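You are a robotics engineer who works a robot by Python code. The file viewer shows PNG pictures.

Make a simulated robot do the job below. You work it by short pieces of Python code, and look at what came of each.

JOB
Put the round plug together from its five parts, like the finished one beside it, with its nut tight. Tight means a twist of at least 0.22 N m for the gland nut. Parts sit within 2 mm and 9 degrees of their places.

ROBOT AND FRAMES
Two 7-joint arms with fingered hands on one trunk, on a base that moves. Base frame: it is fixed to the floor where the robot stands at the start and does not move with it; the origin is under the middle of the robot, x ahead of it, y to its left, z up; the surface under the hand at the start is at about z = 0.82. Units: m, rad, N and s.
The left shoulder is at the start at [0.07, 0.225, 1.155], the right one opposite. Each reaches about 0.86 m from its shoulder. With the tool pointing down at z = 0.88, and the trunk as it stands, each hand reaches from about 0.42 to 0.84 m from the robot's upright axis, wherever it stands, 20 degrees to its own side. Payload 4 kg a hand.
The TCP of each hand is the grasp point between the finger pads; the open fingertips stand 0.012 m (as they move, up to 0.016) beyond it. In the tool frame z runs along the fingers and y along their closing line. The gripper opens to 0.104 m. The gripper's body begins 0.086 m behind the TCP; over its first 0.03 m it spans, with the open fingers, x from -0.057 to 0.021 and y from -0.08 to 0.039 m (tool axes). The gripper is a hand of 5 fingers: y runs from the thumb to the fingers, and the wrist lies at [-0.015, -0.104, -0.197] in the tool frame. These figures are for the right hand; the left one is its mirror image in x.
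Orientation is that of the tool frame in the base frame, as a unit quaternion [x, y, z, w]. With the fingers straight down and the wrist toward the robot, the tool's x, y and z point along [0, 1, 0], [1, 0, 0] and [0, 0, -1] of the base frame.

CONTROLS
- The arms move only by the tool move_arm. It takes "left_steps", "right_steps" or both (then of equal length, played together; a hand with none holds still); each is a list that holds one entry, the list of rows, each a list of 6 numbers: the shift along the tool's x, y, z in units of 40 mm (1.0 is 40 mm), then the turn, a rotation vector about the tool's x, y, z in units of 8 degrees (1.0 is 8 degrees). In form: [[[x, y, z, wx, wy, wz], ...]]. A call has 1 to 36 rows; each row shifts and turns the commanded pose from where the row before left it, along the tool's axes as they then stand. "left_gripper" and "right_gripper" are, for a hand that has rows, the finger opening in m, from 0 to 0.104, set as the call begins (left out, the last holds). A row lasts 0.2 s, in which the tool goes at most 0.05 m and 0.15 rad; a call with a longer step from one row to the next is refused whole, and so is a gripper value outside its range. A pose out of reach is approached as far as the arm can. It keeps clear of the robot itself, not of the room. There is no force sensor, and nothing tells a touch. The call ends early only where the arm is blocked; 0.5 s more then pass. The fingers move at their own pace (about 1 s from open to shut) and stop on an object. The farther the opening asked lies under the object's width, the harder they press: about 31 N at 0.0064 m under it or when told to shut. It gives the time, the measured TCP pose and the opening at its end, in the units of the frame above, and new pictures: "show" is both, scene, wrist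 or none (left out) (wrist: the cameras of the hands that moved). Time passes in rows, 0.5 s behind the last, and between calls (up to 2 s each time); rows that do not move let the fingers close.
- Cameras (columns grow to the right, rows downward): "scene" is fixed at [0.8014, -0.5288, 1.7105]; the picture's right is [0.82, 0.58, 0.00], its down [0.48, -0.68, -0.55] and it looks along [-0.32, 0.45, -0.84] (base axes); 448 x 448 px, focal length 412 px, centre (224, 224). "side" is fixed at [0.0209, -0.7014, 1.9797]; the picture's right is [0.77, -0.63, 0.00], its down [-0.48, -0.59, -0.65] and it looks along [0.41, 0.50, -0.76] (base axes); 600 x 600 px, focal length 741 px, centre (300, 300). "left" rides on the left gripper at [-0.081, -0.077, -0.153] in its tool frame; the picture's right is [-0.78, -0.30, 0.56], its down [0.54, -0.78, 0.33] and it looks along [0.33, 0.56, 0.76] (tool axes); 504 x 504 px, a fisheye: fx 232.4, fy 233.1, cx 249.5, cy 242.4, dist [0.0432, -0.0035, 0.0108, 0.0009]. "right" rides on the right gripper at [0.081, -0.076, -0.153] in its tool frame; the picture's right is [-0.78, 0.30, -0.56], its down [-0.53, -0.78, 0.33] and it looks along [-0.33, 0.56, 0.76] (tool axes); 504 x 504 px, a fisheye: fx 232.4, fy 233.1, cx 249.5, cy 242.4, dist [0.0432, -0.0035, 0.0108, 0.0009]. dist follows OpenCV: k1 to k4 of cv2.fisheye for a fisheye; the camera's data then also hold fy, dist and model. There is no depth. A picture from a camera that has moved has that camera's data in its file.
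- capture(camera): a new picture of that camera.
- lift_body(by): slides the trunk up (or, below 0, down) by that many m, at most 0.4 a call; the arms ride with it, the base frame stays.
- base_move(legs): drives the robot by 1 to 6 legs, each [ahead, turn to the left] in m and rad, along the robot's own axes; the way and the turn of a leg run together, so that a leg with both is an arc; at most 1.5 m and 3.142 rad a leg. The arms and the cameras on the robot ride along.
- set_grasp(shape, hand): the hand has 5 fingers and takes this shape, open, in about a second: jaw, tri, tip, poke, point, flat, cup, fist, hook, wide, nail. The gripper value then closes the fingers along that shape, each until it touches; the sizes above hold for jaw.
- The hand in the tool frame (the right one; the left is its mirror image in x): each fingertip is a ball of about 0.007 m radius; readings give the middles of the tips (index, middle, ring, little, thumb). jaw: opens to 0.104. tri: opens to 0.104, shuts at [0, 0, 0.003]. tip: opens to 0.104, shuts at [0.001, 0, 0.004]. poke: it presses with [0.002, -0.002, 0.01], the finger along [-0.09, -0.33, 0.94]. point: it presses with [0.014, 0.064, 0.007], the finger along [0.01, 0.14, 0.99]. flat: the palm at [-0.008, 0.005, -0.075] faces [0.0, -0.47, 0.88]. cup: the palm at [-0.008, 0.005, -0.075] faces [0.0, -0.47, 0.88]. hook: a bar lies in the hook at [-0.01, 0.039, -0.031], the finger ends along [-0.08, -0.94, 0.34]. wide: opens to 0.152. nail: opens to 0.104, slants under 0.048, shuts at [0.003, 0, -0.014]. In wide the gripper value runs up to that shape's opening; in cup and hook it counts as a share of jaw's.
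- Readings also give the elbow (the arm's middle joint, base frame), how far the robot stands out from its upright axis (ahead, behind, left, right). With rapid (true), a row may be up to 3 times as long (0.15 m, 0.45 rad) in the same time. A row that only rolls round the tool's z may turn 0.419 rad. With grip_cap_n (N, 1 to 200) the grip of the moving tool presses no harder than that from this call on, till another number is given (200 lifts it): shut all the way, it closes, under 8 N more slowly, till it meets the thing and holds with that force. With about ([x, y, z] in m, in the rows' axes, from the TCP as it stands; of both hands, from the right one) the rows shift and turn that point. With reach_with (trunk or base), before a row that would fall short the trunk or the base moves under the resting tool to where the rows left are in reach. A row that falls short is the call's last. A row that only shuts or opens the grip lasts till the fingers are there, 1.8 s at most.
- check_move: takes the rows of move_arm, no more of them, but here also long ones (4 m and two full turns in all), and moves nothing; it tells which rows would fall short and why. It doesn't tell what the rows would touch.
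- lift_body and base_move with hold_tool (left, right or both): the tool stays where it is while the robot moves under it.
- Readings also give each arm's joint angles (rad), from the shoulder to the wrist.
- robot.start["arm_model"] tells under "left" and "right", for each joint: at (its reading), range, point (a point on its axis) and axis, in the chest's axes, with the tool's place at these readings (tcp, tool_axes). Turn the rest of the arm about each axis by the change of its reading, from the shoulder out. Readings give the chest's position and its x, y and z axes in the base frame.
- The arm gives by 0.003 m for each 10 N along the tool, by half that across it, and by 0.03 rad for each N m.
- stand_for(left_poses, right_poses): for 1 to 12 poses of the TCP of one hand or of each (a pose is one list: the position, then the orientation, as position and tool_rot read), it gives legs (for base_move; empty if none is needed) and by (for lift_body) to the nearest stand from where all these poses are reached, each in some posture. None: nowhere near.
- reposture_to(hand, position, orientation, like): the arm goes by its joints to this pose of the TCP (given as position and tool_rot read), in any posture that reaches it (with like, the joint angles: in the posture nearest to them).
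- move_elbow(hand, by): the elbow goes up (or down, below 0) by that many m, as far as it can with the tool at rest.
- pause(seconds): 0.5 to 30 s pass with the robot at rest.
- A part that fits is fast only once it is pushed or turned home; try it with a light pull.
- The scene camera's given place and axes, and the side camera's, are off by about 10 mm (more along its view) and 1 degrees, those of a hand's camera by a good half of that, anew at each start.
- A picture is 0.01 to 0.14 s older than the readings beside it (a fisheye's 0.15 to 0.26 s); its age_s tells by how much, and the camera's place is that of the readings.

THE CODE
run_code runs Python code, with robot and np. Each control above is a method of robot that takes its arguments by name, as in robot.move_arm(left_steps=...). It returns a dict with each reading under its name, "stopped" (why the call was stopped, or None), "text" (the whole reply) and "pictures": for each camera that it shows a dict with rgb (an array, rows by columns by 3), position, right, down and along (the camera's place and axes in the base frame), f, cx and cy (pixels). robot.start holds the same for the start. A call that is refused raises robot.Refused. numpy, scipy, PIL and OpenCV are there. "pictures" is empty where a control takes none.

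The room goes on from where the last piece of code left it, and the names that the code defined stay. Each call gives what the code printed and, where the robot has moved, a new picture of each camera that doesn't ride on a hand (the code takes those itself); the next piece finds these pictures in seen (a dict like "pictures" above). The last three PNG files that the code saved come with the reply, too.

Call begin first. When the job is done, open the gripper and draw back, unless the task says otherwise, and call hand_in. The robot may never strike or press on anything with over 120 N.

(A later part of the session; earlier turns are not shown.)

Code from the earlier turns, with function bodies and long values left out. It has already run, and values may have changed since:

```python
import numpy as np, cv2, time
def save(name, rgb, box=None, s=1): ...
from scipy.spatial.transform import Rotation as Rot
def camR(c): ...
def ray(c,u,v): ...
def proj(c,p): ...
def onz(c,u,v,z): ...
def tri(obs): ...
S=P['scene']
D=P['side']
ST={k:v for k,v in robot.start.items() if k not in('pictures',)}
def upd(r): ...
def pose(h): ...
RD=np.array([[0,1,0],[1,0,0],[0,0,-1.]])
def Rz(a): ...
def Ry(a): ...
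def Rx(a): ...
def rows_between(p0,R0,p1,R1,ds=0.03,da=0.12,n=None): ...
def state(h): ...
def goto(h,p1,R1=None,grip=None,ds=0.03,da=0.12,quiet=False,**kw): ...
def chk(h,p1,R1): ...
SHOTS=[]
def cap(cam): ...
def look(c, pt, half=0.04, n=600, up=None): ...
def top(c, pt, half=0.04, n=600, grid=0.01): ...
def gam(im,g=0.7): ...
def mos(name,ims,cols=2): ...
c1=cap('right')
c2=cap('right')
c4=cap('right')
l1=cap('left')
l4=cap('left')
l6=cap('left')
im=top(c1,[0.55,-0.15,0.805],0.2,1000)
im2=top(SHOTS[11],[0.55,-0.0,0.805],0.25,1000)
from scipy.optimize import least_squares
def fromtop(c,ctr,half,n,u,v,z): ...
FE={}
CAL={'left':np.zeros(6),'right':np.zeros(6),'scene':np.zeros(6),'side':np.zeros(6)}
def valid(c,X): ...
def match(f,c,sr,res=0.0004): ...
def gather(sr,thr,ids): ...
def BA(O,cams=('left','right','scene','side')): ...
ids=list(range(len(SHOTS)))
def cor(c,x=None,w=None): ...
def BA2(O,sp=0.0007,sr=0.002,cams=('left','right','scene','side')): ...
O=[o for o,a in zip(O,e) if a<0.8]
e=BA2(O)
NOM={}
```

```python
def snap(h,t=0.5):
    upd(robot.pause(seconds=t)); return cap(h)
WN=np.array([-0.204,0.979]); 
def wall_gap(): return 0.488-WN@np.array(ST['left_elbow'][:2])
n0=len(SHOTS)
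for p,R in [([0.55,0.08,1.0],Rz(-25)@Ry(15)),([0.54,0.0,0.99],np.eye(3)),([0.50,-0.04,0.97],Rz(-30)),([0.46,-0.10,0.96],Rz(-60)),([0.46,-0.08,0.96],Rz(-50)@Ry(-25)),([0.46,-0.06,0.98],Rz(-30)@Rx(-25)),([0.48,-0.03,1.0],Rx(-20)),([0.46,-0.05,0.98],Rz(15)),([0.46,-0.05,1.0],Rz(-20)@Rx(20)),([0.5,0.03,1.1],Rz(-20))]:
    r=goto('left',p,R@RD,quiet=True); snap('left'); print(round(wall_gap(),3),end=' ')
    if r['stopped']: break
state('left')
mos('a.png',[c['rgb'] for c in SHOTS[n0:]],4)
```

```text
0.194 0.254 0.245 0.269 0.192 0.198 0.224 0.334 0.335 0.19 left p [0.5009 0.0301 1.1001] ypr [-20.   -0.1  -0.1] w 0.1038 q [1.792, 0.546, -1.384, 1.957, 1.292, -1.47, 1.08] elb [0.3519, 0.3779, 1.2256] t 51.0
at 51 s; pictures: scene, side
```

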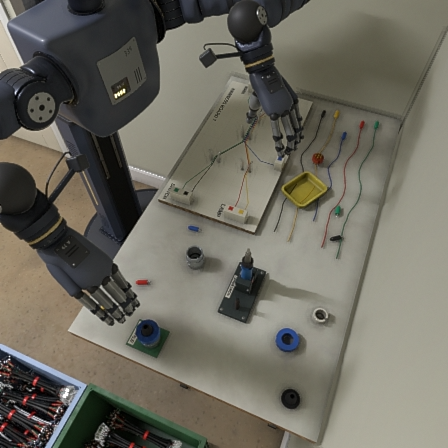

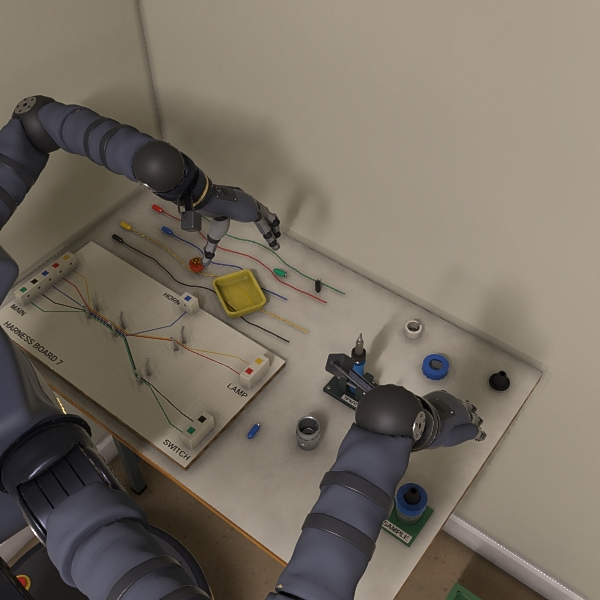

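```python
n1=len(SHOTS)
for p,R in [([0.47,-0.32,1.0],np.eye(3)),([0.45,-0.28,0.93],np.eye(3)),([0.46,-0.27,0.93],Rz(35)),([0.46,-0.25,0.96],Rz(65)),([0.47,-0.28,0.96],Rz(30)@Rx(25)),([0.47,-0.28,0.96],Rz(20)@Ry(-25)),([0.48,-0.28,0.98],Rz(-25)),([0.50,-0.30,0.98],Rx(-20)),([0.52,-0.30,1.0],Ry(20)),([0.50,-0.33,1.08],Rz(15))]:
    r=goto('right',p,R@RD,quiet=True); snap('right')
    if r['stopped']: break
state('right')
ids2=list(range(n0,len(SHOTS)))
O2=gather(.008,.8,ids2)
Oref=[(n,f['ref'],f['uv'],1) for n,f in FE.items()]
Ofix=[o for o in O if o[1] in(17,18)]
e=BA2(O2+Oref+Ofix)
O2=gather(.004,.8,ids2)+Oref+Ofix; e=BA2(O2)
O2=[o for o,a in zip(O2,e) if a<0.7]; e=BA2(O2)
for k,v in CAL.items(): print(k,(v[:3]*1000).round(1),np.degrees(v[3:]).round(2))
for n,f in FE.items(): print(n,f['X'],sum(o[0]==n for o in O2))
for c in SHOTS[n0:]:
    t,Rn=NOM[c['name']]
    print(c['id'],sum(o[1]==c['id'] for o in O2),(c.get('w',np.zeros(6))*1000).round(1),'tcp-based minus cam',((c['tp']+c['tR']@t-c['position'])*1000).round(1),(Rot.from_matrix(c['tR']@Rn@camR(c).T).as_rotvec()*1000).round(1))
```

```text
right p [ 0.5001 -0.3303  1.0802] ypr [14.7  0.   0. ] w 0.1035 q [1.08, 1.185, -0.552, 1.983, 1.353, -1.56, 0.386] elb [0.1949, -0.5257, 1.1067] t 71.6
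349 median 0.13602689268119073 90% 0.3105386089633246 sd [0.7 0.6 0.7 1.6 1.4 1.5 0.6 0.6 0.7 1.5 1.4 1.5]
353 median 0.13344057532126444 90% 0.3067506389069251 sd [0.7 0.6 0.7 1.6 1.4 1.5 0.6 0.6 0.7 1.5 1.4 1.5]
349 median 0.12881780723080444 90% 0.29529390773215564 sd [0.7 0.6 0.7 1.6 1.4 1.5 0.6 0.6 0.7 1.5 1.4 1.6]
left [-0.7  0.3 11.2] [0.29 0.39 0.04]
right [0.  2.9 4.6] [-0.34  0.08  0.47]
scene [ -2.2  -1.5 -21.1] [ 0.18 -0.62 -0.18]
side [ 0.1 -1.8  5.3] [0.05 0.18 0.55]
s1 [ 0.6113 -0.1209  0.8289] 16
s2 [ 0.5585 -0.1336  0.8291] 22
s3 [ 0.5856 -0.2543  0.8293] 20
s4 [ 0.6381 -0.2427  0.8294] 6
labL [ 0.5667 -0.1687  0.8295] 21
labR [ 0.5776 -0.2206  0.8295] 19
ysq [ 0.4812 -0.0242  0.8662] 15
rsq [ 0.4536 -0.0306  0.8661] 19
lamp [ 0.4221 -0.0322  0.834 ] 14
gw [0.7393 0.0222 0.8231] 19
rw [0.6947 0.028  0.8236] 18
bw [0.6379 0.0866 0.8231] 16
yw [ 0.6167 -0.0059  0.8213] 17
kw [ 0.5711 -0.0014  0.8233] 19
bend [0.4677 0.0297 0.8339] 16
bend2 [0.413  0.1753 0.8337] 9
bplug [ 0.3944 -0.1155  0.824 ] 21
sample [ 0.4609 -0.4099  0.8228] 14
sampleL [ 0.4496 -0.3855  0.8222] 8
sampleR [ 0.4629 -0.4376  0.8226] 14
rplug [ 0.3894 -0.309   0.8234] 5
yplug [ 0.3609 -0.4098  0.8248] 11
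horn [0.4664 0.1831 0.8654] 10
19 16 [ 0.4  0.8 -0.5  0.  -0.4 -0.6] tcp-based minus cam [1.1 1.2 0.3] [ 1.1  2.3 -1.2]
20 18 [ 0.4 -0.6  0.7 -0.5 -1.2 -0.2] tcp-based minus cam [ 0.9 -1.2  0.7] [ 0.2 -0.2 -2.2]
21 16 [-0.1  0.1  0.2  0.4 -1.4 -1.4] tcp-based minus cam [ 0.  -0.4 -1. ] [ 1.6  0.1 -0.8]
22 12 [ 0.6 -0.4 -0.7  0.1 -0.5 -0.4] tcp-based minus cam [ 2.   0.2 -2.6] [-1.5 -1.5  0.4]
23 14 [-0.  -0.5  0.6  0.3  0.9  0.2] tcp-based minus cam [ 0.7  0.4 -0.8] [ 2.7  3.1 -1.7]
24 10 [ 0.2  0.1  0.  -0.2 -0.3  0.3] tcp-based minus cam [ 0.3  0.8 -0.3] [-2.4  1.2  1.3]
25 14 [-0.7  0.2 -0.2  0.6  0.9  1.4] tcp-based minus cam [-1.2  1.7 -1.3] [-1.9  1.8 -0.4]
26 14 [-0.2 -0.3 -0.3 -2.   1.   0.8] tcp-based minus cam [-0.  -0.5 -0.9] [-1.4  2.8 -0.9]
27 14 [-0.3  0.2 -0.   0.7  0.8 -1.6] tcp-based minus cam [-0.4  0.9 -0. ] [ 2.3  0.3 -1.2]
28 20 [-0.7  0.3  0.1 -0.3  1.3 -0.3] tcp-based minus cam [-0.3  0.1 -0.6] [-1.8  0.2  0.2]
29 14 [-0.1 -0.5  0.  -1.2  1.  -0.5] tcp-based minus cam [0.1 0.4 0.5] [-1.1  3.  -1.7]
30 15 [-0.3 -0.1  0.8  1.4 -0.3  0.5] tcp-based minus cam [-0.3  1.2 -0.5] [-1.8 -2.1 -3.7]
31 19 [ 0.3 -0.3  0.1 -0.3 -0.5 -2.1] tcp-based minus cam [ 0.7 -0.3  1.2] [ 1.1  0.9 -3.6]
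32 19 [ 0.  -0.1 -0.4  0.2 -0.7 -1.6] tcp-based minus cam [-0.1 -0.5 -1.6] [ 1.4 -2.7 -3.2]
33 20 [ 0.8  0.2 -0.4 -1.  -0.9 -2.8] tcp-based minus cam [ 0.3 -0.1 -0.8] [-0.6 -2.6 -1.5]
34 14 [ 0.2  1.5 -0.1  1.3  0.5  2.8] tcp-based minus cam [ 1.   2.7 -1.4] [0.5 0.  1. ]
35 8 [-0.1 -0.3 -0.2  0.1 -0.3 -0.6] tcp-based minus cam [ 0.1 -0.5 -0.6] [-0.2  0.4 -1.8]
36 8 [-0.2  0.4 -0.4  0.3  1.4  1.1] tcp-based minus cam [-1.6  0.1 -1.1] [0.2 0.5 1.3]
37 15 [-0.4  0.2  0.3  0.8  1.3  1.4] tcp-based minus cam [-1.6  1.1  0.1] [ 0.9 -1.4  0.9]
38 21 [-0.2 -0.3  0.6 -0.8 -1.2  2.2] tcp-based minus cam [-0.9  0.1  0.3] [-0.7 -1.6  3.5]
at 72 s; pictures: scene, side
```

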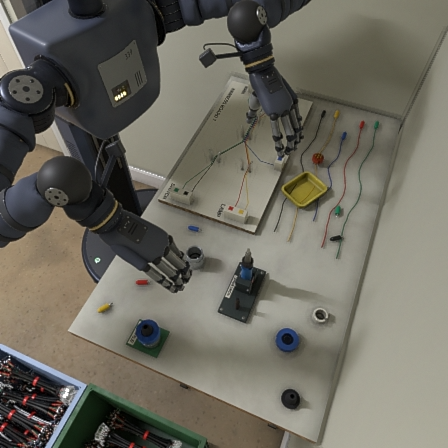

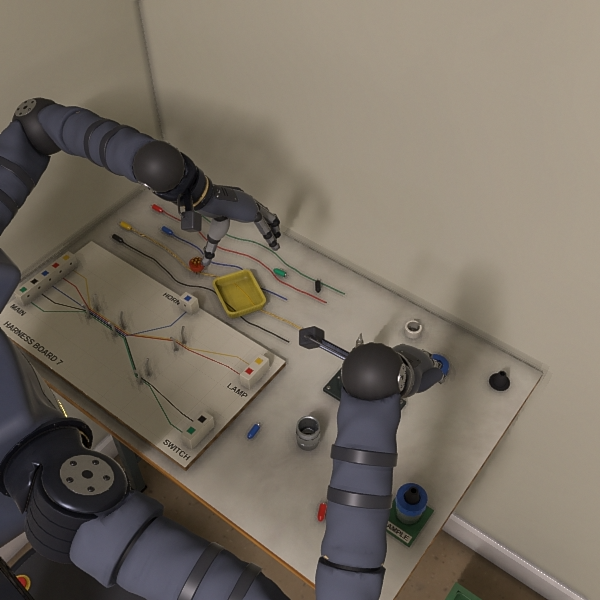

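```python
def circ(ctr,r,z,n=90,a0=0,a1=360):
    a=np.radians(np.linspace(a0,a1,n)); return np.stack([ctr[0]+r*np.cos(a),ctr[1]+r*np.sin(a),np.full(n,z)],1)
def view(c,pt,half=0.04,n=500,curves=(),g=0.7,dots=True):
    im,vc=look(cor(c),pt,half,n); im=gam(im,g).copy()
    cols=[(255,0,0),(0,255,0),(0,160,255),(255,255,0),(255,0,255),(0,255,255)]
    for k,cv in enumerate(curves):
        for u,v in proj(vc,np.atleast_2d(cv)): cv2.circle(im,(int(round(u)),int(round(v))),1,cols[k%6],-1)
    cv2.putText(im,str(c.get('id','')),(5,20),0,0.6,(255,255,0),1)
    VC[c.get('id')]=vc
    return im
VC={}
SHELL=np.array([0.465,-0.178,0.855])
for c in SHOTS:
    if c['name'] in('left','right'): print(c['id'],(cor(c)['position']-SHELL).round(3),end=';')
mos('a.png',[view(SHOTS[i],SHELL,0.04,450) for i in (2,22,23,30,31,32)],3)
```

```text
0 [-0.04  -0.035  0.293];1 [-0.041 -0.024  0.213];2 [-0.102 -0.005  0.172];3 [-0.07  -0.246  0.252];4 [-0.123 -0.245  0.173];5 [-0.019 -0.213  0.311];6 [ 0.055 -0.046  0.332];7 [-0.018 -0.074  0.287];8 [-0.021 -0.146  0.331];9 [ 0.179 -0.075  0.314];10 [0.05  0.184 0.457];11 [0.014 0.102 0.309];12 [-0.043  0.066  0.331];13 [0.013 0.222 0.328];14 [-0.003  0.202  0.277];15 [0.025 0.273 0.302];16 [0.022 0.31  0.295];19 [0.025 0.201 0.304];20 [0.003 0.103 0.28 ];21 [-0.066  0.107  0.26 ];22 [-0.107  0.1    0.252];23 [-0.146  0.146  0.208];24 [-0.071  0.147  0.29 ];25 [-0.055  0.125  0.308];26 [-0.055  0.035  0.27 ];27 [-0.113  0.037  0.255];28 [-0.057  0.161  0.391];29 [-0.072 -0.065  0.294];30 [-0.092 -0.026  0.222];31 [-0.112 -0.072  0.223];32 [-0.108 -0.108  0.252];33 [-0.065 -0.136  0.272];34 [-0.144 -0.073  0.208];35 [-0.023 -0.001  0.274];36 [-0.041  0.002  0.238];37 [ 0.034 -0.044  0.31 ];38 [-0.058 -0.097  0.373];
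at 72 s; pictures: a.png
```

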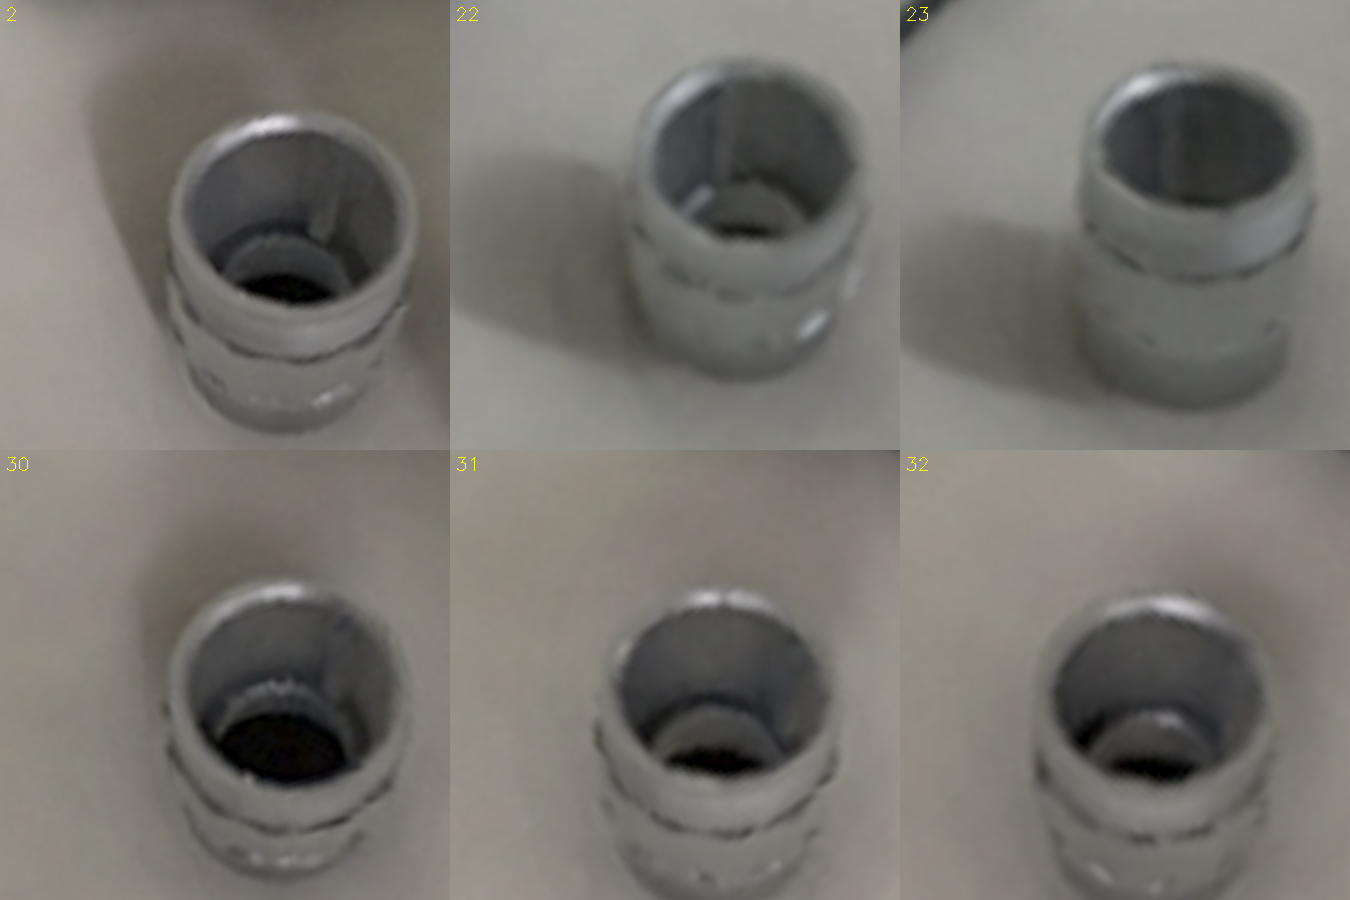

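```python
def grip(h,w,n=1,**kw):
    r=upd(robot.move_arm(**{h+'_steps':[[[0]*6]*n],h+'_gripper':w},**kw)); return r
ims=[]
for sh in('jaw','tri','tip','nail'):
    upd(robot.set_grasp(shape=sh,hand='right'))
    for w in(0.07,0.05,0.03,0.015):
        grip('right',w); print(sh,w,ST['right_gripper_width'],ST['right_fingertips'])
        if w==0.03: ims.append(gam(snap('right')['rgb'][150:400,180:430]))
mos('a.png',[cv2.resize(i,None,fx=2.4,fy=2.4,interpolation=cv2.INTER_CUBIC) for i in ims])
```

```text
jaw 0.07 0.0635 [[0.0064, 0.0399, 0.0039], [-0.011, 0.0418, 0.0034], [-0.0273, 0.0428, -0.0004], [-0.0416, 0.0446, -0.0126], [0.0005, -0.0351, 0.0024]]
jaw 0.05 0.0491 [[0.0058, 0.0321, 0.0046], [-0.0112, 0.0317, 0.0038], [-0.0268, 0.0335, 0.0001], [-0.0437, 0.0353, -0.0122], [0.0, -0.033, 0.003]]
jaw 0.03 0.029 [[0.0061, 0.0221, 0.0039], [-0.0111, 0.0211, 0.004], [-0.0273, 0.0222, 0.0006], [-0.0431, 0.0251, -0.0128], [-0.0002, -0.0228, 0.0034]]
jaw 0.015 0.016 [[0.0061, 0.0124, 0.0025], [-0.0109, 0.014, 0.0028], [-0.0271, 0.016, 0.0003], [-0.042, 0.0169, -0.0119], [0.0004, -0.0108, 0.0003]]
tri 0.07 0.0724 [[0.0082, 0.0414, 0.0038], [-0.0092, 0.0412, 0.0038], [-0.0252, -0.0073, -0.0554], [-0.0356, -0.0079, -0.0609], [0.0005, -0.0418, 0.0039]]
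tri 0.05 0.0485 [[0.0079, 0.0323, 0.004], [-0.009, 0.0322, 0.0039], [-0.0252, -0.0073, -0.0554], [-0.0364, -0.0076, -0.0618], [-0.0008, -0.0318, 0.0028]]
tri 0.03 0.0296 [[0.0075, 0.0217, 0.0041], [-0.0085, 0.0212, 0.0043], [-0.0252, -0.0073, -0.0554], [-0.0355, -0.0087, -0.0617], [-0.0002, -0.0221, 0.0034]]
tri 0.015 0.0142 [[0.0096, 0.014, 0.004], [-0.0094, 0.0144, 0.004], [-0.025, -0.007, -0.056], [-0.0362, -0.0081, -0.0627], [0.0001, -0.013, 0.0017]]
tip 0.07 0.0707 [[0.0002, 0.0418, 0.0034], [-0.009, -0.0044, -0.0472], [-0.0244, -0.007, -0.0549], [-0.0374, -0.0083, -0.063], [0.0001, -0.0427, 0.0024]]
tip 0.05 0.0477 [[0.0005, 0.0314, 0.0037], [-0.009, -0.0044, -0.0472], [-0.0244, -0.007, -0.0549], [-0.0355, -0.0079, -0.0618], [0.0007, -0.0313, 0.0024]]
tip 0.03 0.0279 [[0.0002, 0.0192, 0.0036], [-0.009, -0.0044, -0.0472], [-0.0244, -0.007, -0.0549], [-0.0355, -0.0079, -0.0618], [-0.0001, -0.0197, 0.002]]
tip 0.015 0.0146 [[0.0008, 0.0124, 0.004], [-0.009, -0.0044, -0.0472], [-0.0244, -0.007, -0.0549], [-0.0358, -0.0083, -0.0614], [0.0001, -0.0156, 0.0029]]
nail 0.07 0.0705 [[-0.0007, 0.0423, 0.0028], [-0.009, -0.0044, -0.0472], [-0.0244, -0.007, -0.0549], [-0.0377, -0.0083, -0.0614], [-0.0016, -0.0432, 0.0018]]
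nail 0.05 0.0503 [[0.0005, 0.0309, -0.0128], [-0.009, -0.0044, -0.0472], [-0.0254, -0.0059, -0.0565], [-0.0357, -0.008, -0.0623], [0.0014, -0.0315, -0.0129]]
nail 0.03 0.0301 [[0.0017, 0.0195, -0.0146], [-0.0091, -0.0043, -0.0476], [-0.0254, -0.0059, -0.0565], [-0.0357, -0.008, -0.0623], [0.0018, -0.0228, -0.016]]
nail 0.015 0.0132 [[0.0034, 0.0112, -0.0157], [-0.0093, -0.0035, -0.0489], [-0.0254, -0.0075, -0.0569], [-0.0357, -0.0078, -0.0628], [0.0026, -0.0127, -0.0155]]
at 98 s; pictures: scene, side, a.png
```

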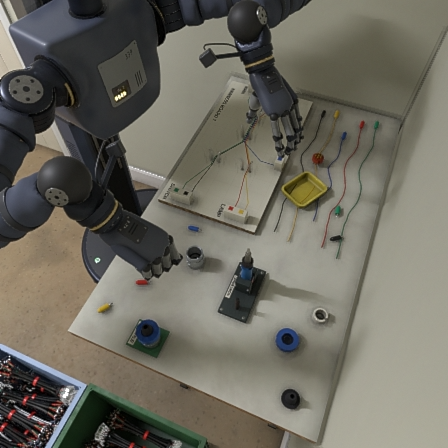

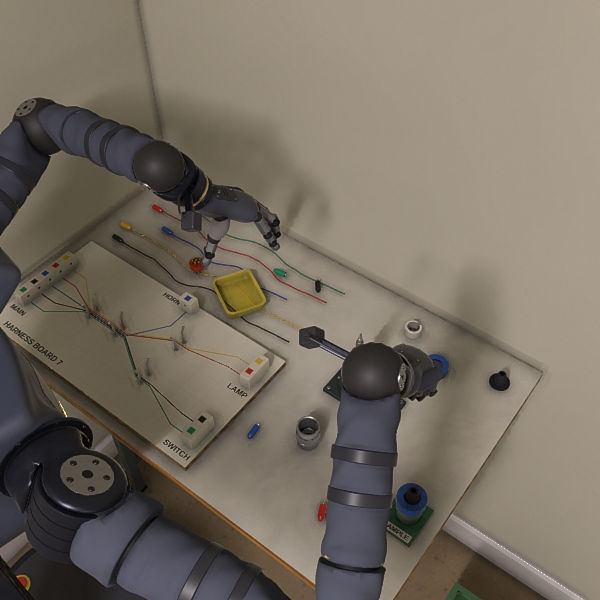

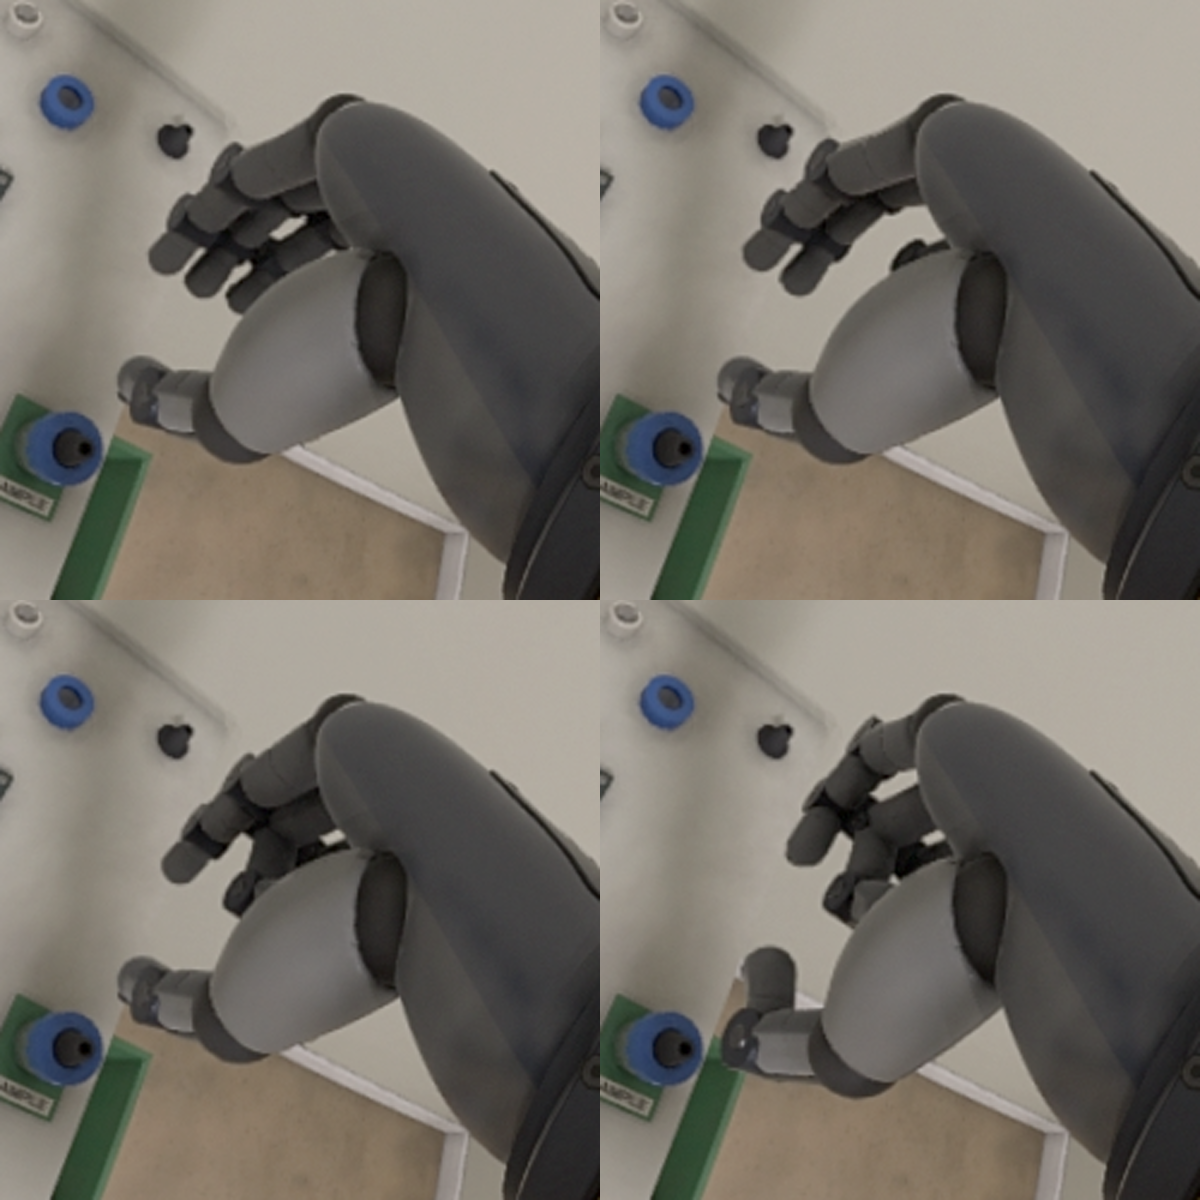

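```python
upd(robot.set_grasp(shape='tri',hand='right')); grip('right',0.03)
def camto(h,cp,R,**kw):
    return goto(h,np.array(cp)-R@NOM[h][0],R,**kw)
SHELL=np.array([0.466,-0.183,0.86])
R=Rz(-30)@RD
goto('right',[0.49,-0.29,0.98],R,quiet=True)
camto('right',[0.467,-0.183,1.0],R); s1=snap('right')
camto('right',[0.425,-0.165,0.995],R,quiet=True); s2=snap('right')
camto('right',[0.425,-0.20,0.995],R,quiet=True); s3=snap('right')
camto('right',[0.50,-0.19,1.0],R,quiet=True); s4=snap('right')
def locate(c,sr=0.005,verbose=True):
    c['w']=np.zeros(6); obs=[]
    for n,f in FE.items():
        m=match(f,c,sr)
        if m and m[1]>0.8: obs.append((f['X'],m[0]))
    if len(obs)<3:
        if verbose: print('few features',len(obs))
        return c
    X=np.array([o[0] for o in obs]);U=np.array([o[1] for o in obs])
    def fun(w):
        rr=(proj(cor(c,None,w),X)-U).ravel()/0.25
        return np.concatenate([rr/(1+(rr/2)**2)**0.35,w/np.array([.0006]*3+[.0016]*3)])
    s=least_squares(fun,np.zeros(6),x_scale=0.001); c['w']=s.x
    if verbose: print('loc',c['id'],len(obs),(s.x*1000).round(1),'res',np.median(np.linalg.norm(proj(cor(c),X)-U,axis=1)).round(2))
    return c
for c in(s1,s2,s3,s4): locate(c)
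mos('a.png',[view(c,SHELL,0.032,600,g=0.6) for c in (s1,s2,s3,s4)],2)
```

```text
err mm [-2.8  0.9 -1. ] deg [0.01 0.67 0.51]
right p [ 0.4905 -0.2903  0.8471] ypr [-29.5   0.6  -0.3] w 0.0314 q [0.723, 1.009, -0.948, 2.133, 0.517, -1.606, 1.433] elb [0.2057, -0.4963, 1.0211] t 104.4
loc 43 5 [-0.2 -0.3 -0.2 -0.5  0.6  0. ] res 0.19
loc 44 5 [-0.5 -0.6 -0.1 -0.8  0.6 -0.9] res 0.24
loc 45 6 [-0.9 -0.8 -0.5 -1.3  1.2 -0.1] res 0.18
loc 46 5 [ 0.6  0.3 -0.7  0.3 -0.1  0.6] res 0.28
at 109 s; pictures: scene, side, a.png
```

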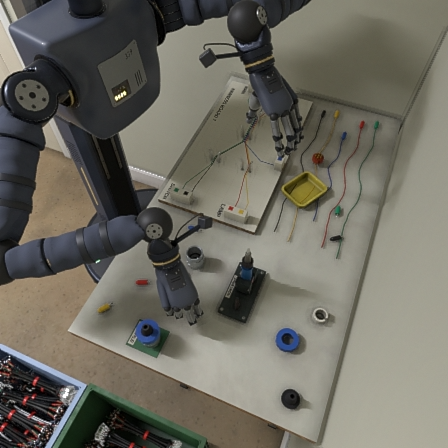

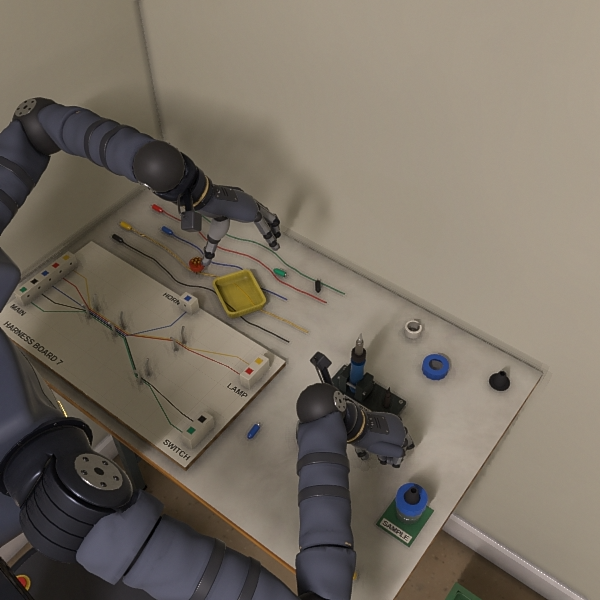

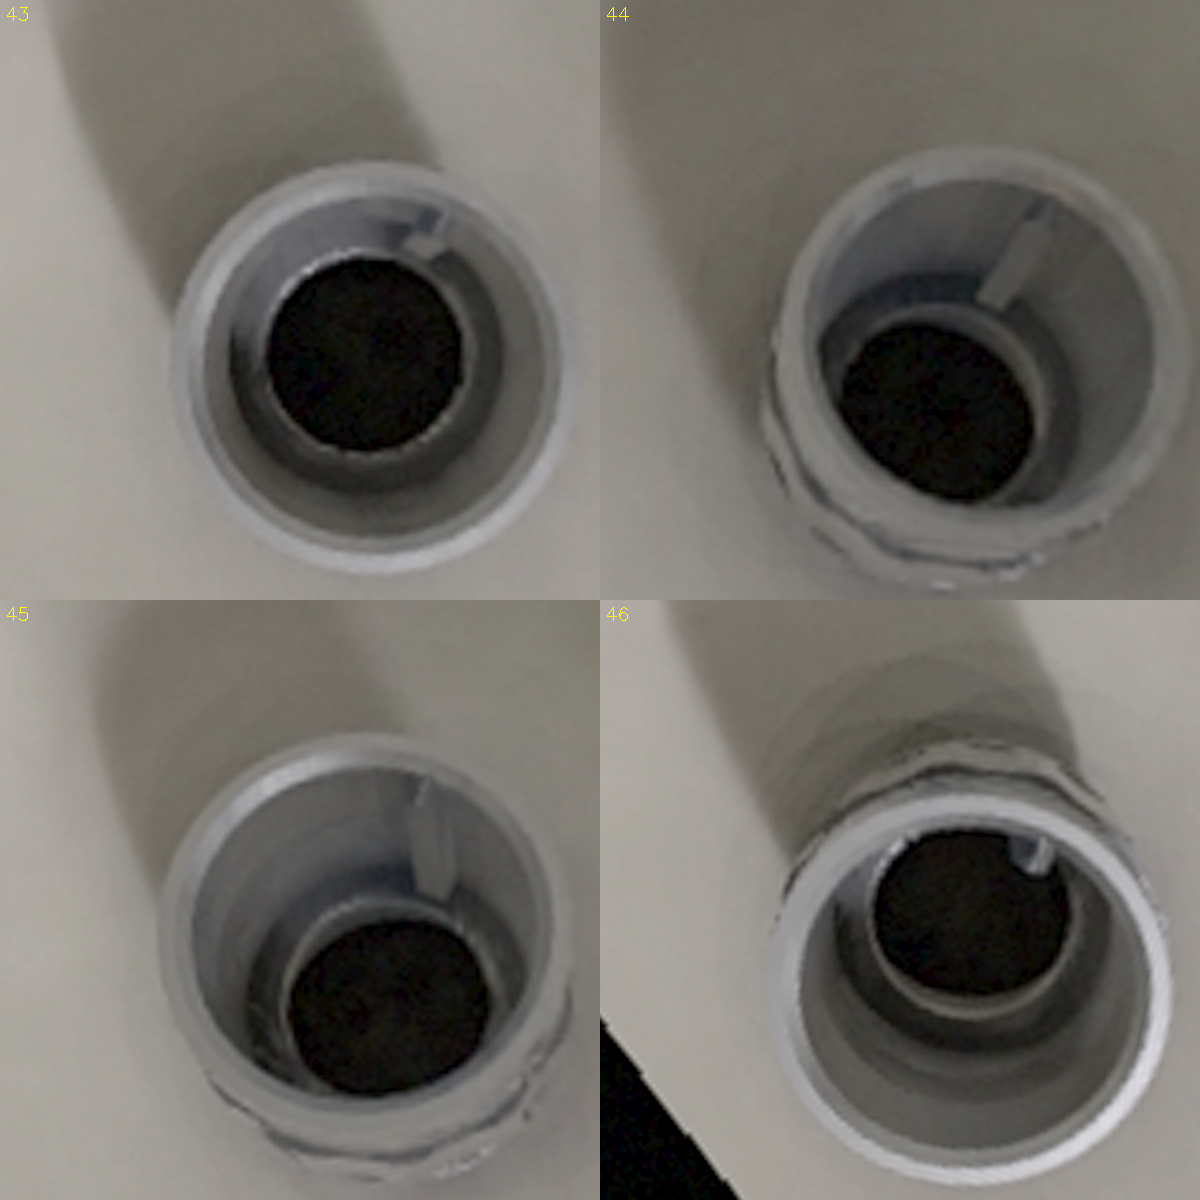

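```python
from scipy.ndimage import map_coordinates, gaussian_filter1d
def sample(c,X):
    uv=proj(c,X); im=c['rgb'].astype(np.float32)
    return np.stack([map_coordinates(im[...,k],[uv[...,1],uv[...,0]],order=3,mode='nearest') for k in range(3)],-1)
def edges(c,x,sr,pol,arc=(0,360),n=72,ch=None):
    c=cor(c); a=np.radians(np.linspace(arc[0],arc[1],n,endpoint=False)); d=np.arange(-sr,sr+1e-9,0.0001)
    rr=x[3]+d; X=np.stack([x[0]+np.cos(a)[:,None]*rr,x[1]+np.sin(a)[:,None]*rr,np.full((n,len(d)),x[2])],-1)
    I=sample(c,X); I=gaussian_filter1d(I,1.0,axis=0,mode='nearest')
    G=gaussian_filter1d(I,2.5,axis=1,order=1,mode='nearest')
    if ch is not None: g=G@np.array(ch,float)
    else: g=np.linalg.norm(G,axis=-1) if pol==0 else pol*G.mean(-1)
    k=g.argmax(1); ok=(k>1)&(k<len(d)-2)&(g.max(1)>0.2*np.percentile(g.max(1),75))
    P_=X[np.arange(n),k][ok]; o=np.array(c['position']); return o,(P_-o)
def fitcirc(views,x0,pol=0,srs=(0.002,0.0012,0.0008),fix={},arcs=None,ch=None,verbose=True):
    x=np.array(x0,float)
    for sr in srs:
        E=[edges(c,x,sr,pol,arcs[i] if arcs else (0,360),ch=ch) for i,c in enumerate(views)]
        def fun(x,sep=False):
            out=[]
            for o,d in E:
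                p=o+d*((x[2]-o[2])/d[:,2])[:,None]; out.append((np.hypot(p[:,0]-x[0],p[:,1]-x[1])-x[3])*1000)
            if sep: return out
            return np.concatenate(out+[[(x[k]-v)*1e5 for k,v in fix.items()]])
        x=least_squares(fun,x,loss='cauchy',f_scale=0.2,x_scale=0.001).x
    if verbose: print('circle mm',(x*1000).round(2),'res',[round(float(np.median(abs(r))),2) for r in fun(x,True)])
    return x
V=(s1,s2,s3,s4)
def ptsz(c,uvs,z): return np.array([onz(VC[c['id']],u,v,z) for u,v in uvs])
print(tri([(VC[43],376,367),(VC[44],985-600,345),(VC[45],365,938-600),(VC[46],973-600,990-600)]))
p,_=tri([(VC[43],376,367),(VC[44],985-600,345),(VC[45],365,938-600),(VC[46],973-600,990-600)])
inner=fitcirc(V,[*p,0.017],pol=1)
outer=fitcirc(V,[*inner[:3],0.0202],pol=0,srs=(0.0012,0.0008))
mos('a.png',[view(c,[*inner[:2],0.86],0.026,600,[circ(inner,inner[3],inner[2]),circ(outer,outer[3],outer[2])],g=0.6) for c in V],2)
```

```text
(array([ 0.459 , -0.1908,  0.8686]), [[-0.6, 2.5], [2.6, -0.3], [0.7, -0.2], [-2.5, -2.2]])
circle mm [ 459.27 -190.43  870.99   16.71] res [0.09, 0.19, 0.11, 0.11]
circle mm [ 459.16 -190.37  871.87   20.01] res [0.17, 0.14, 0.25, 0.09]
at 109 s; pictures: a.png
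```

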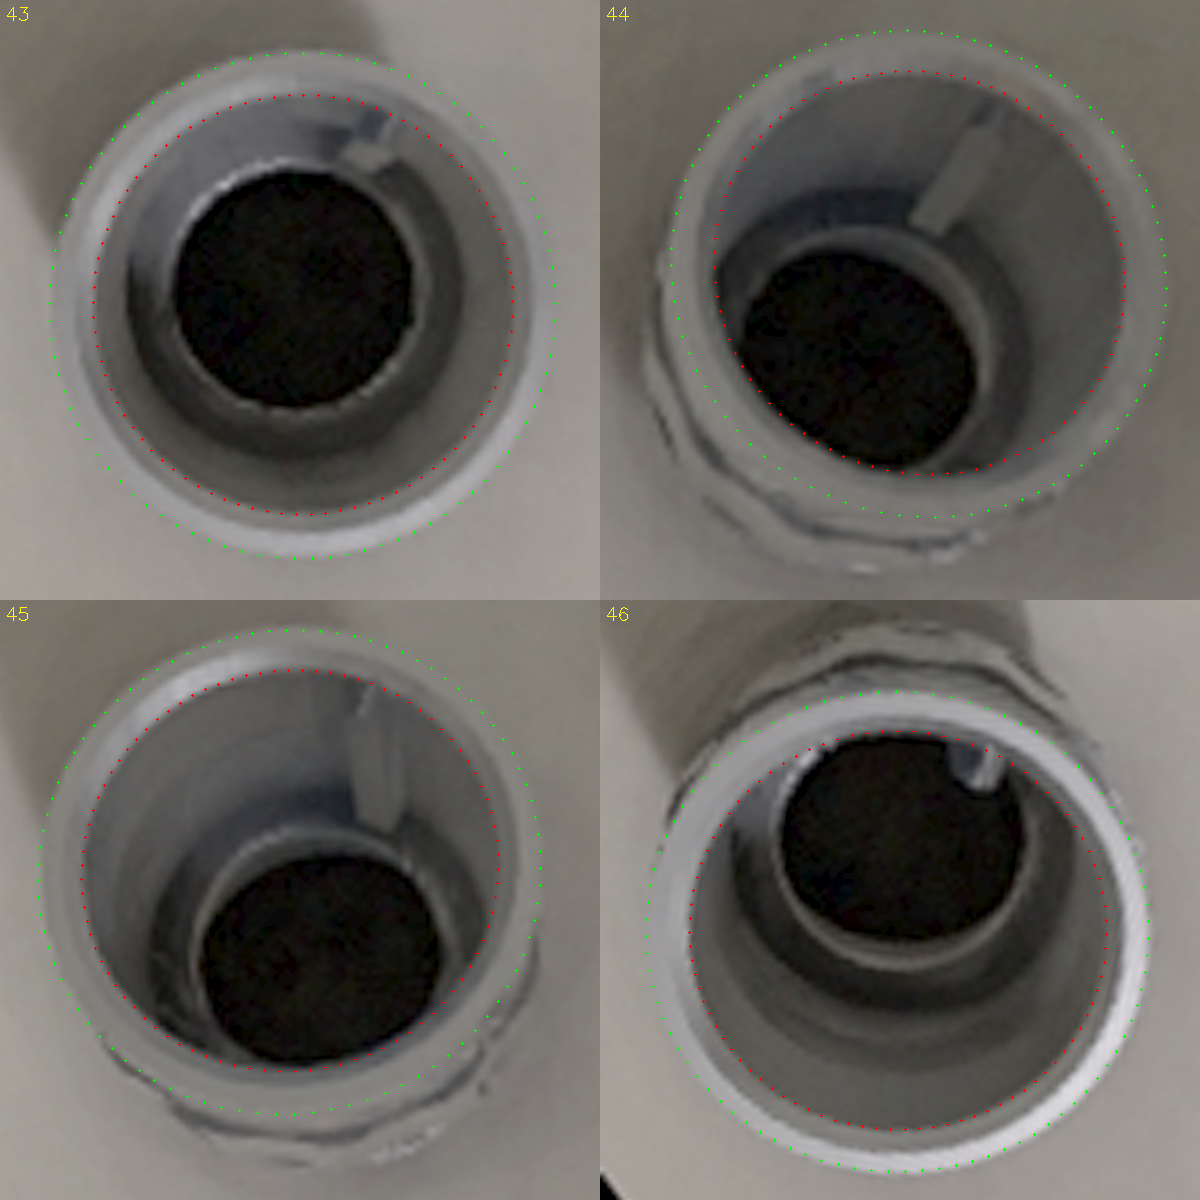

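```python
SH=np.array([0.4592,-0.1904])
def pol(p,c=None):
    c=SH if c is None else c
    d=p[:2]-c[:2]; return 'r %.1f ang %.1f z %.4f'%(np.hypot(*d)*1000,np.degrees(np.arctan2(d[1],d[0])),p[2])
for obs in ([(VC[43],375,142),(VC[44],982-600,122),(VC[45],361,715-600),(VC[46],981-600,791-600)],
            [(VC[43],360,168),(VC[44],927-600,229),(VC[45],377,824-600)]):
    p,e=tri(obs); print(pol(p),e)
sh=fitcirc(V,[*SH,0.838,0.0166],pol=1,fix={3:0.0166},srs=(0.002,0.001))
sh2=fitcirc((s2,s3,s4),[*SH,0.838,0.013],pol=-1,srs=(0.001,0.001),arcs=[(-90,60),(-60,90),(100,260)])
# unwrap inner wall
def unwrap(c,ctr,r,z0,z1,a0,a1,sc=12000):
    a=np.radians(np.arange(a0,a1,-np.degrees(1/sc/r))); z=np.arange(z1,z0,-1/sc)
    X=np.stack([ctr[0]+r*np.cos(a)[None]+0*z[:,None],ctr[1]+r*np.sin(a)[None]+0*z[:,None],z[:,None]+0*a[None]],-1)
    uv=proj(cor(c),X).astype(np.float32); im=gam(cv2.remap(c['rgb'],uv[...,0],uv[...,1],cv2.INTER_CUBIC),0.6).copy()
    for t in range(int(np.ceil(a1/10))*10,a0,10):
        u=int(np.radians(a0-t)*r*sc); cv2.line(im,(u,0),(u,10),(255,255,0),1); cv2.putText(im,str(t),(u-12,24),0,0.35,(255,255,0),1)
    for t in np.arange(np.ceil(z0*200)/200,z1,0.005):
        v=int((z1-t)*sc); cv2.line(im,(0,v),(10,v),(255,255,0),1); cv2.putText(im,'%.0f'%(t*1000),(12,v+4),0,0.35,(255,255,0),1)
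    return im
mos('a.png',[unwrap(c,SH,0.0139,0.825,0.875,30,-80,14000) for c in (s2,s3,c2)],3)
```

```text
r 13.9 ang -24.9 z 0.8709 [[1.6, 5.7], [9.8, 1.4], [-2.5, -0.3], [-9.2, -7.3]]
r 13.7 ang -26.9 z 0.8422 [[-2.5, -0.9], [2.4, -1.7], [0.2, 2.7]]
circle mm [ 459.17 -190.51  842.81   16.6 ] res [0.07, 0.34, 0.19, 0.26]
circle mm [ 459.22 -190.4   840.01   12.92] res [0.07, 0.21, 0.05]
at 109 s; pictures: a.png
```

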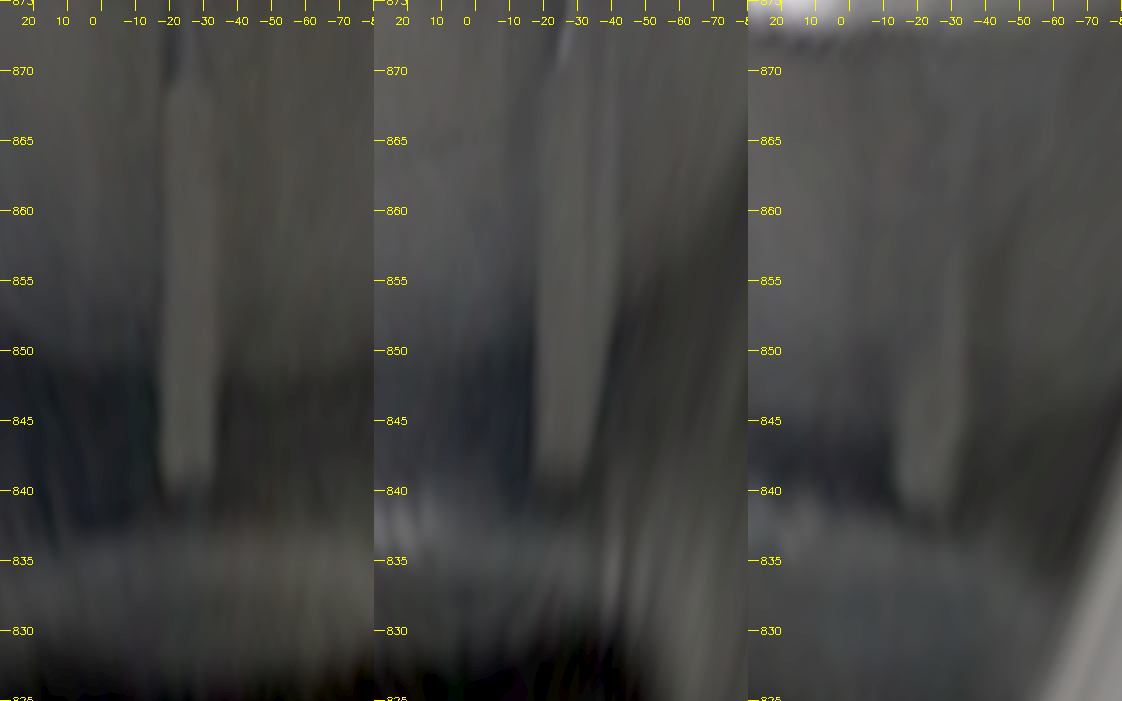

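```python
KEY=-25.7
goto('right',[0.49,-0.30,0.95],quiet=True)
goto('right',[0.45,-0.33,0.95],RD,quiet=True)
goto('left',[0.52,0.0,0.97],Rz(-20)@RD,quiet=True)
r=upd(robot.lift_body(by=0.26)); print(ST['chest position']); state('left'); state('right')
goto('left',[0.52,0.0,1.02],Rz(-10)@RD); print(wall_gap())
upd(robot.set_grasp(shape='tri',hand='left')); grip('left',0.05)
print(chk('left',[0.55,0.36,0.90],Rz(0)@RD))
```

```text
[0.0013, 0.0004, 1.4135]
left p [ 0.5213 -0.0005  1.2289] ypr [-20.    0.1   0.1] w 0.1038 q [1.593, 0.468, -1.553, 1.93, 1.007, -1.319, 1.187] elb [0.3767, 0.3528, 1.4199] t 117.3
right p [ 0.4516 -0.331   1.2095] ypr [-0.1  0.1  0.1] w 0.0314 q [0.796, 1.464, -0.782, 2.29, 1.047, -1.19, 0.874] elb [0.1149, -0.5541, 1.3884] t 117.3
err mm [-0.9  0.8  1.3] deg [-0.07  0.09 -0.39]
left p [0.5191 0.0008 1.0213] ypr [-10.4   0.1  -0.1] w 0.1038 q [1.222, 0.374, -1.772, 1.738, 0.518, -1.185, 1.485] elb [0.3644, 0.3261, 1.3053] t 119.2
0.2430857
every row is in reach
left fingertips at the last pose, as now bent (base frame): [[0.58, 0.352, 0.894], [0.58, 0.369, 0.894], [0.541, 0.385, 0.953], [0.54, 0.397, 0.959], [0.516, 0.36, 0.895]]
at 122 s; pictures: scene, side
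```

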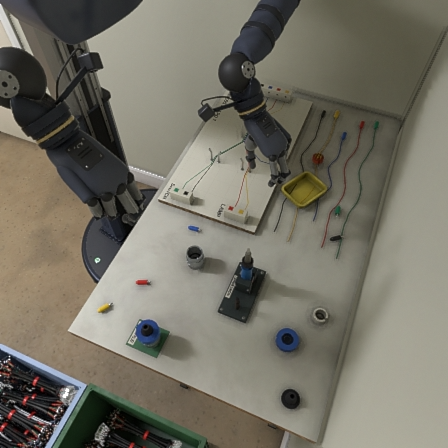

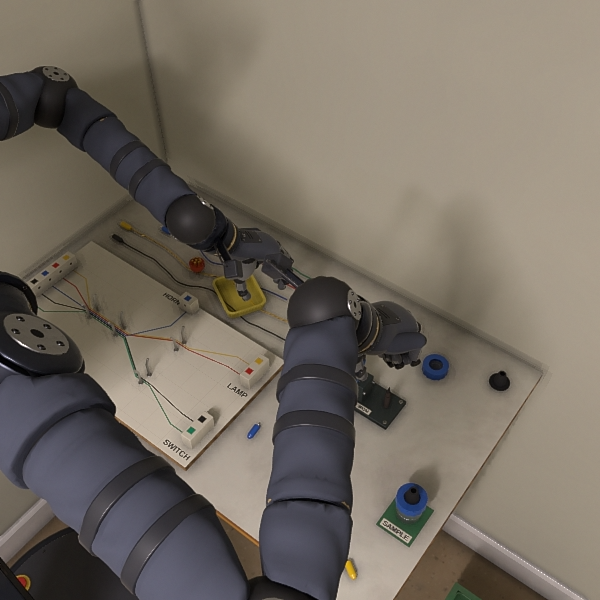

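```python
def lgoto(p1,R1=None,step=0.05,mingap=0.125,**kw):
    p0,R0=pose('left'); p1=np.array(p1,float); R1=R0 if R1 is None else R1
    rv=Rot.from_matrix(R0.T@R1).as_rotvec()
    n=max(1,int(np.ceil(np.linalg.norm(p1-p0)/step)),int(np.ceil(np.linalg.norm(rv)/0.2))); gs=[]
    for i in range(1,n+1):
        r=goto('left',p0+(p1-p0)*i/n,R0@Rot.from_rotvec(rv*i/n).as_matrix(),quiet=True,**kw); gs.append(round(float(wall_gap()),3))
        if r['stopped'] or (gs[-1]<mingap and (len(gs)<2 or gs[-1]<gs[-2]) and i<n): print('halt',gs); state('left'); raise RuntimeError('gap')
    print('gaps',gs); state('left')
INS,e=tri([(cor(SHOTS[17]),317,159),(cor(SHOTS[18]),197,264),(cor(l6),*proj(l6,[0.552,0.297,0.815]))]); print(INS,e)
lgoto([0.54,0.08,0.94],RD)
lgoto([0.55,0.27,0.93],RD)
i1=snap('left')
save('a.png',i1['rgb'],None,2)
mos('b.png',[view(i1,INS,0.04,600)],1)
```

```text
[0.5478 0.2768 0.8379] [[1.6, -0.7], [-0.1, -0.2], [3.6, -0.5]]
gaps [0.225, 0.216, 0.208]
left p [0.5394 0.0801 0.9399] ypr [-0.  -0.1  0.4] w 0.0495 q [1.08, 0.471, -1.798, 1.59, 0.368, -1.075, 1.595] elb [0.3368, 0.3558, 1.2671] t 124.6
halt [0.169, 0.138, 0.11]
left p [0.5486 0.2213 0.9352] ypr [0.  0.2 0.3] w 0.0495 q [1.108, 0.792, -1.833, 1.63, 0.38, -0.812, 1.485] elb [0.2881, 0.4457, 1.3027] t 127.5
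Traceback (most recent call last):
  File "code19", line 12, in <module>
    lgoto([0.55,0.27,0.93],RD)
    ~~~~~^^^^^^^^^^^^^^^^^^^^^
  File "code19", line 8, in lgoto
    if r['stopped'] or (gs[-1]<mingap and (len(gs)<2 or gs[-1]<gs[-2]) and i<n): print('halt',gs); state('left'); raise RuntimeError('gap')
                                                                                                                  ^^^^^^^^^^^^^^^^^^^^^^^^^
RuntimeError: gap
at 128 s; pictures: scene, side
```

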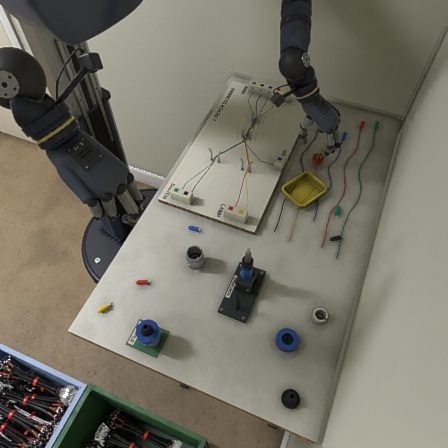

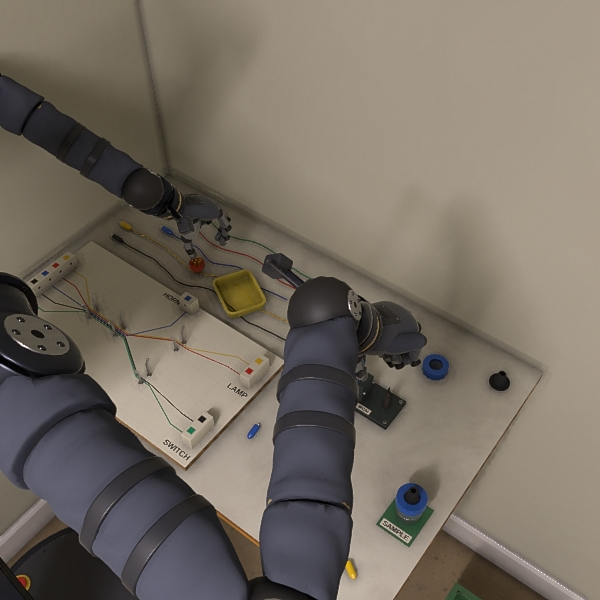

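```python
Sc,Dc=cor(SHOTS[17]),cor(SHOTS[18])
print(onz(Sc,402,120,.82),onz(Sc,236,75,.82),onz(Dc,166,170,.82),onz(Dc,541,372,.82),onz(Sc,322,443,.82), onz(Sc,68,331,.82))
r=upd(robot.move_elbow(hand='left',by=0.12)); state('left'); print(wall_gap()); print(r['text'][-300:])
i1=snap('left')
save('a.png',i1['rgb'],None,2)
mos('b.png',[view(i1,INS,0.04,600)],1)
```

```text
[0.6789 0.5874 0.82  ] [0.1244 0.4695 0.82  ] [0.6784 0.6002 0.82  ] [ 0.8945 -0.3633  0.82  ] [ 0.9054 -0.361   0.82  ] [ 0.3325 -0.4956  0.82  ]
left p [0.5488 0.2215 0.9351] ypr [0.  0.2 0.3] w 0.0495 q [1.553, 0.545, -2.545, 1.635, 0.309, -0.654, 2.121] elb [0.357, 0.3845, 1.3885] t 129.1
0.18440249999999997
.051, -1.194, 0.873]
right_elbow: [0.1174, -0.5512, 1.387]
trunk travel left (down, up): [-0.91, 0.03]
robot x, y, heading: [0.0009, -0.0024, 0.002]
stands out: [0.614, 0.27, 0.466, 0.623]
chest position: [0.0001, 0.0002, 1.4121]
chest axes: [[1.0, 0.0, -0.0001], [0.0, 1.0, 0.0], [0.0001, 0.0, 1.0]]
at 130 s; pictures: scene, side, a.png, b.png
```

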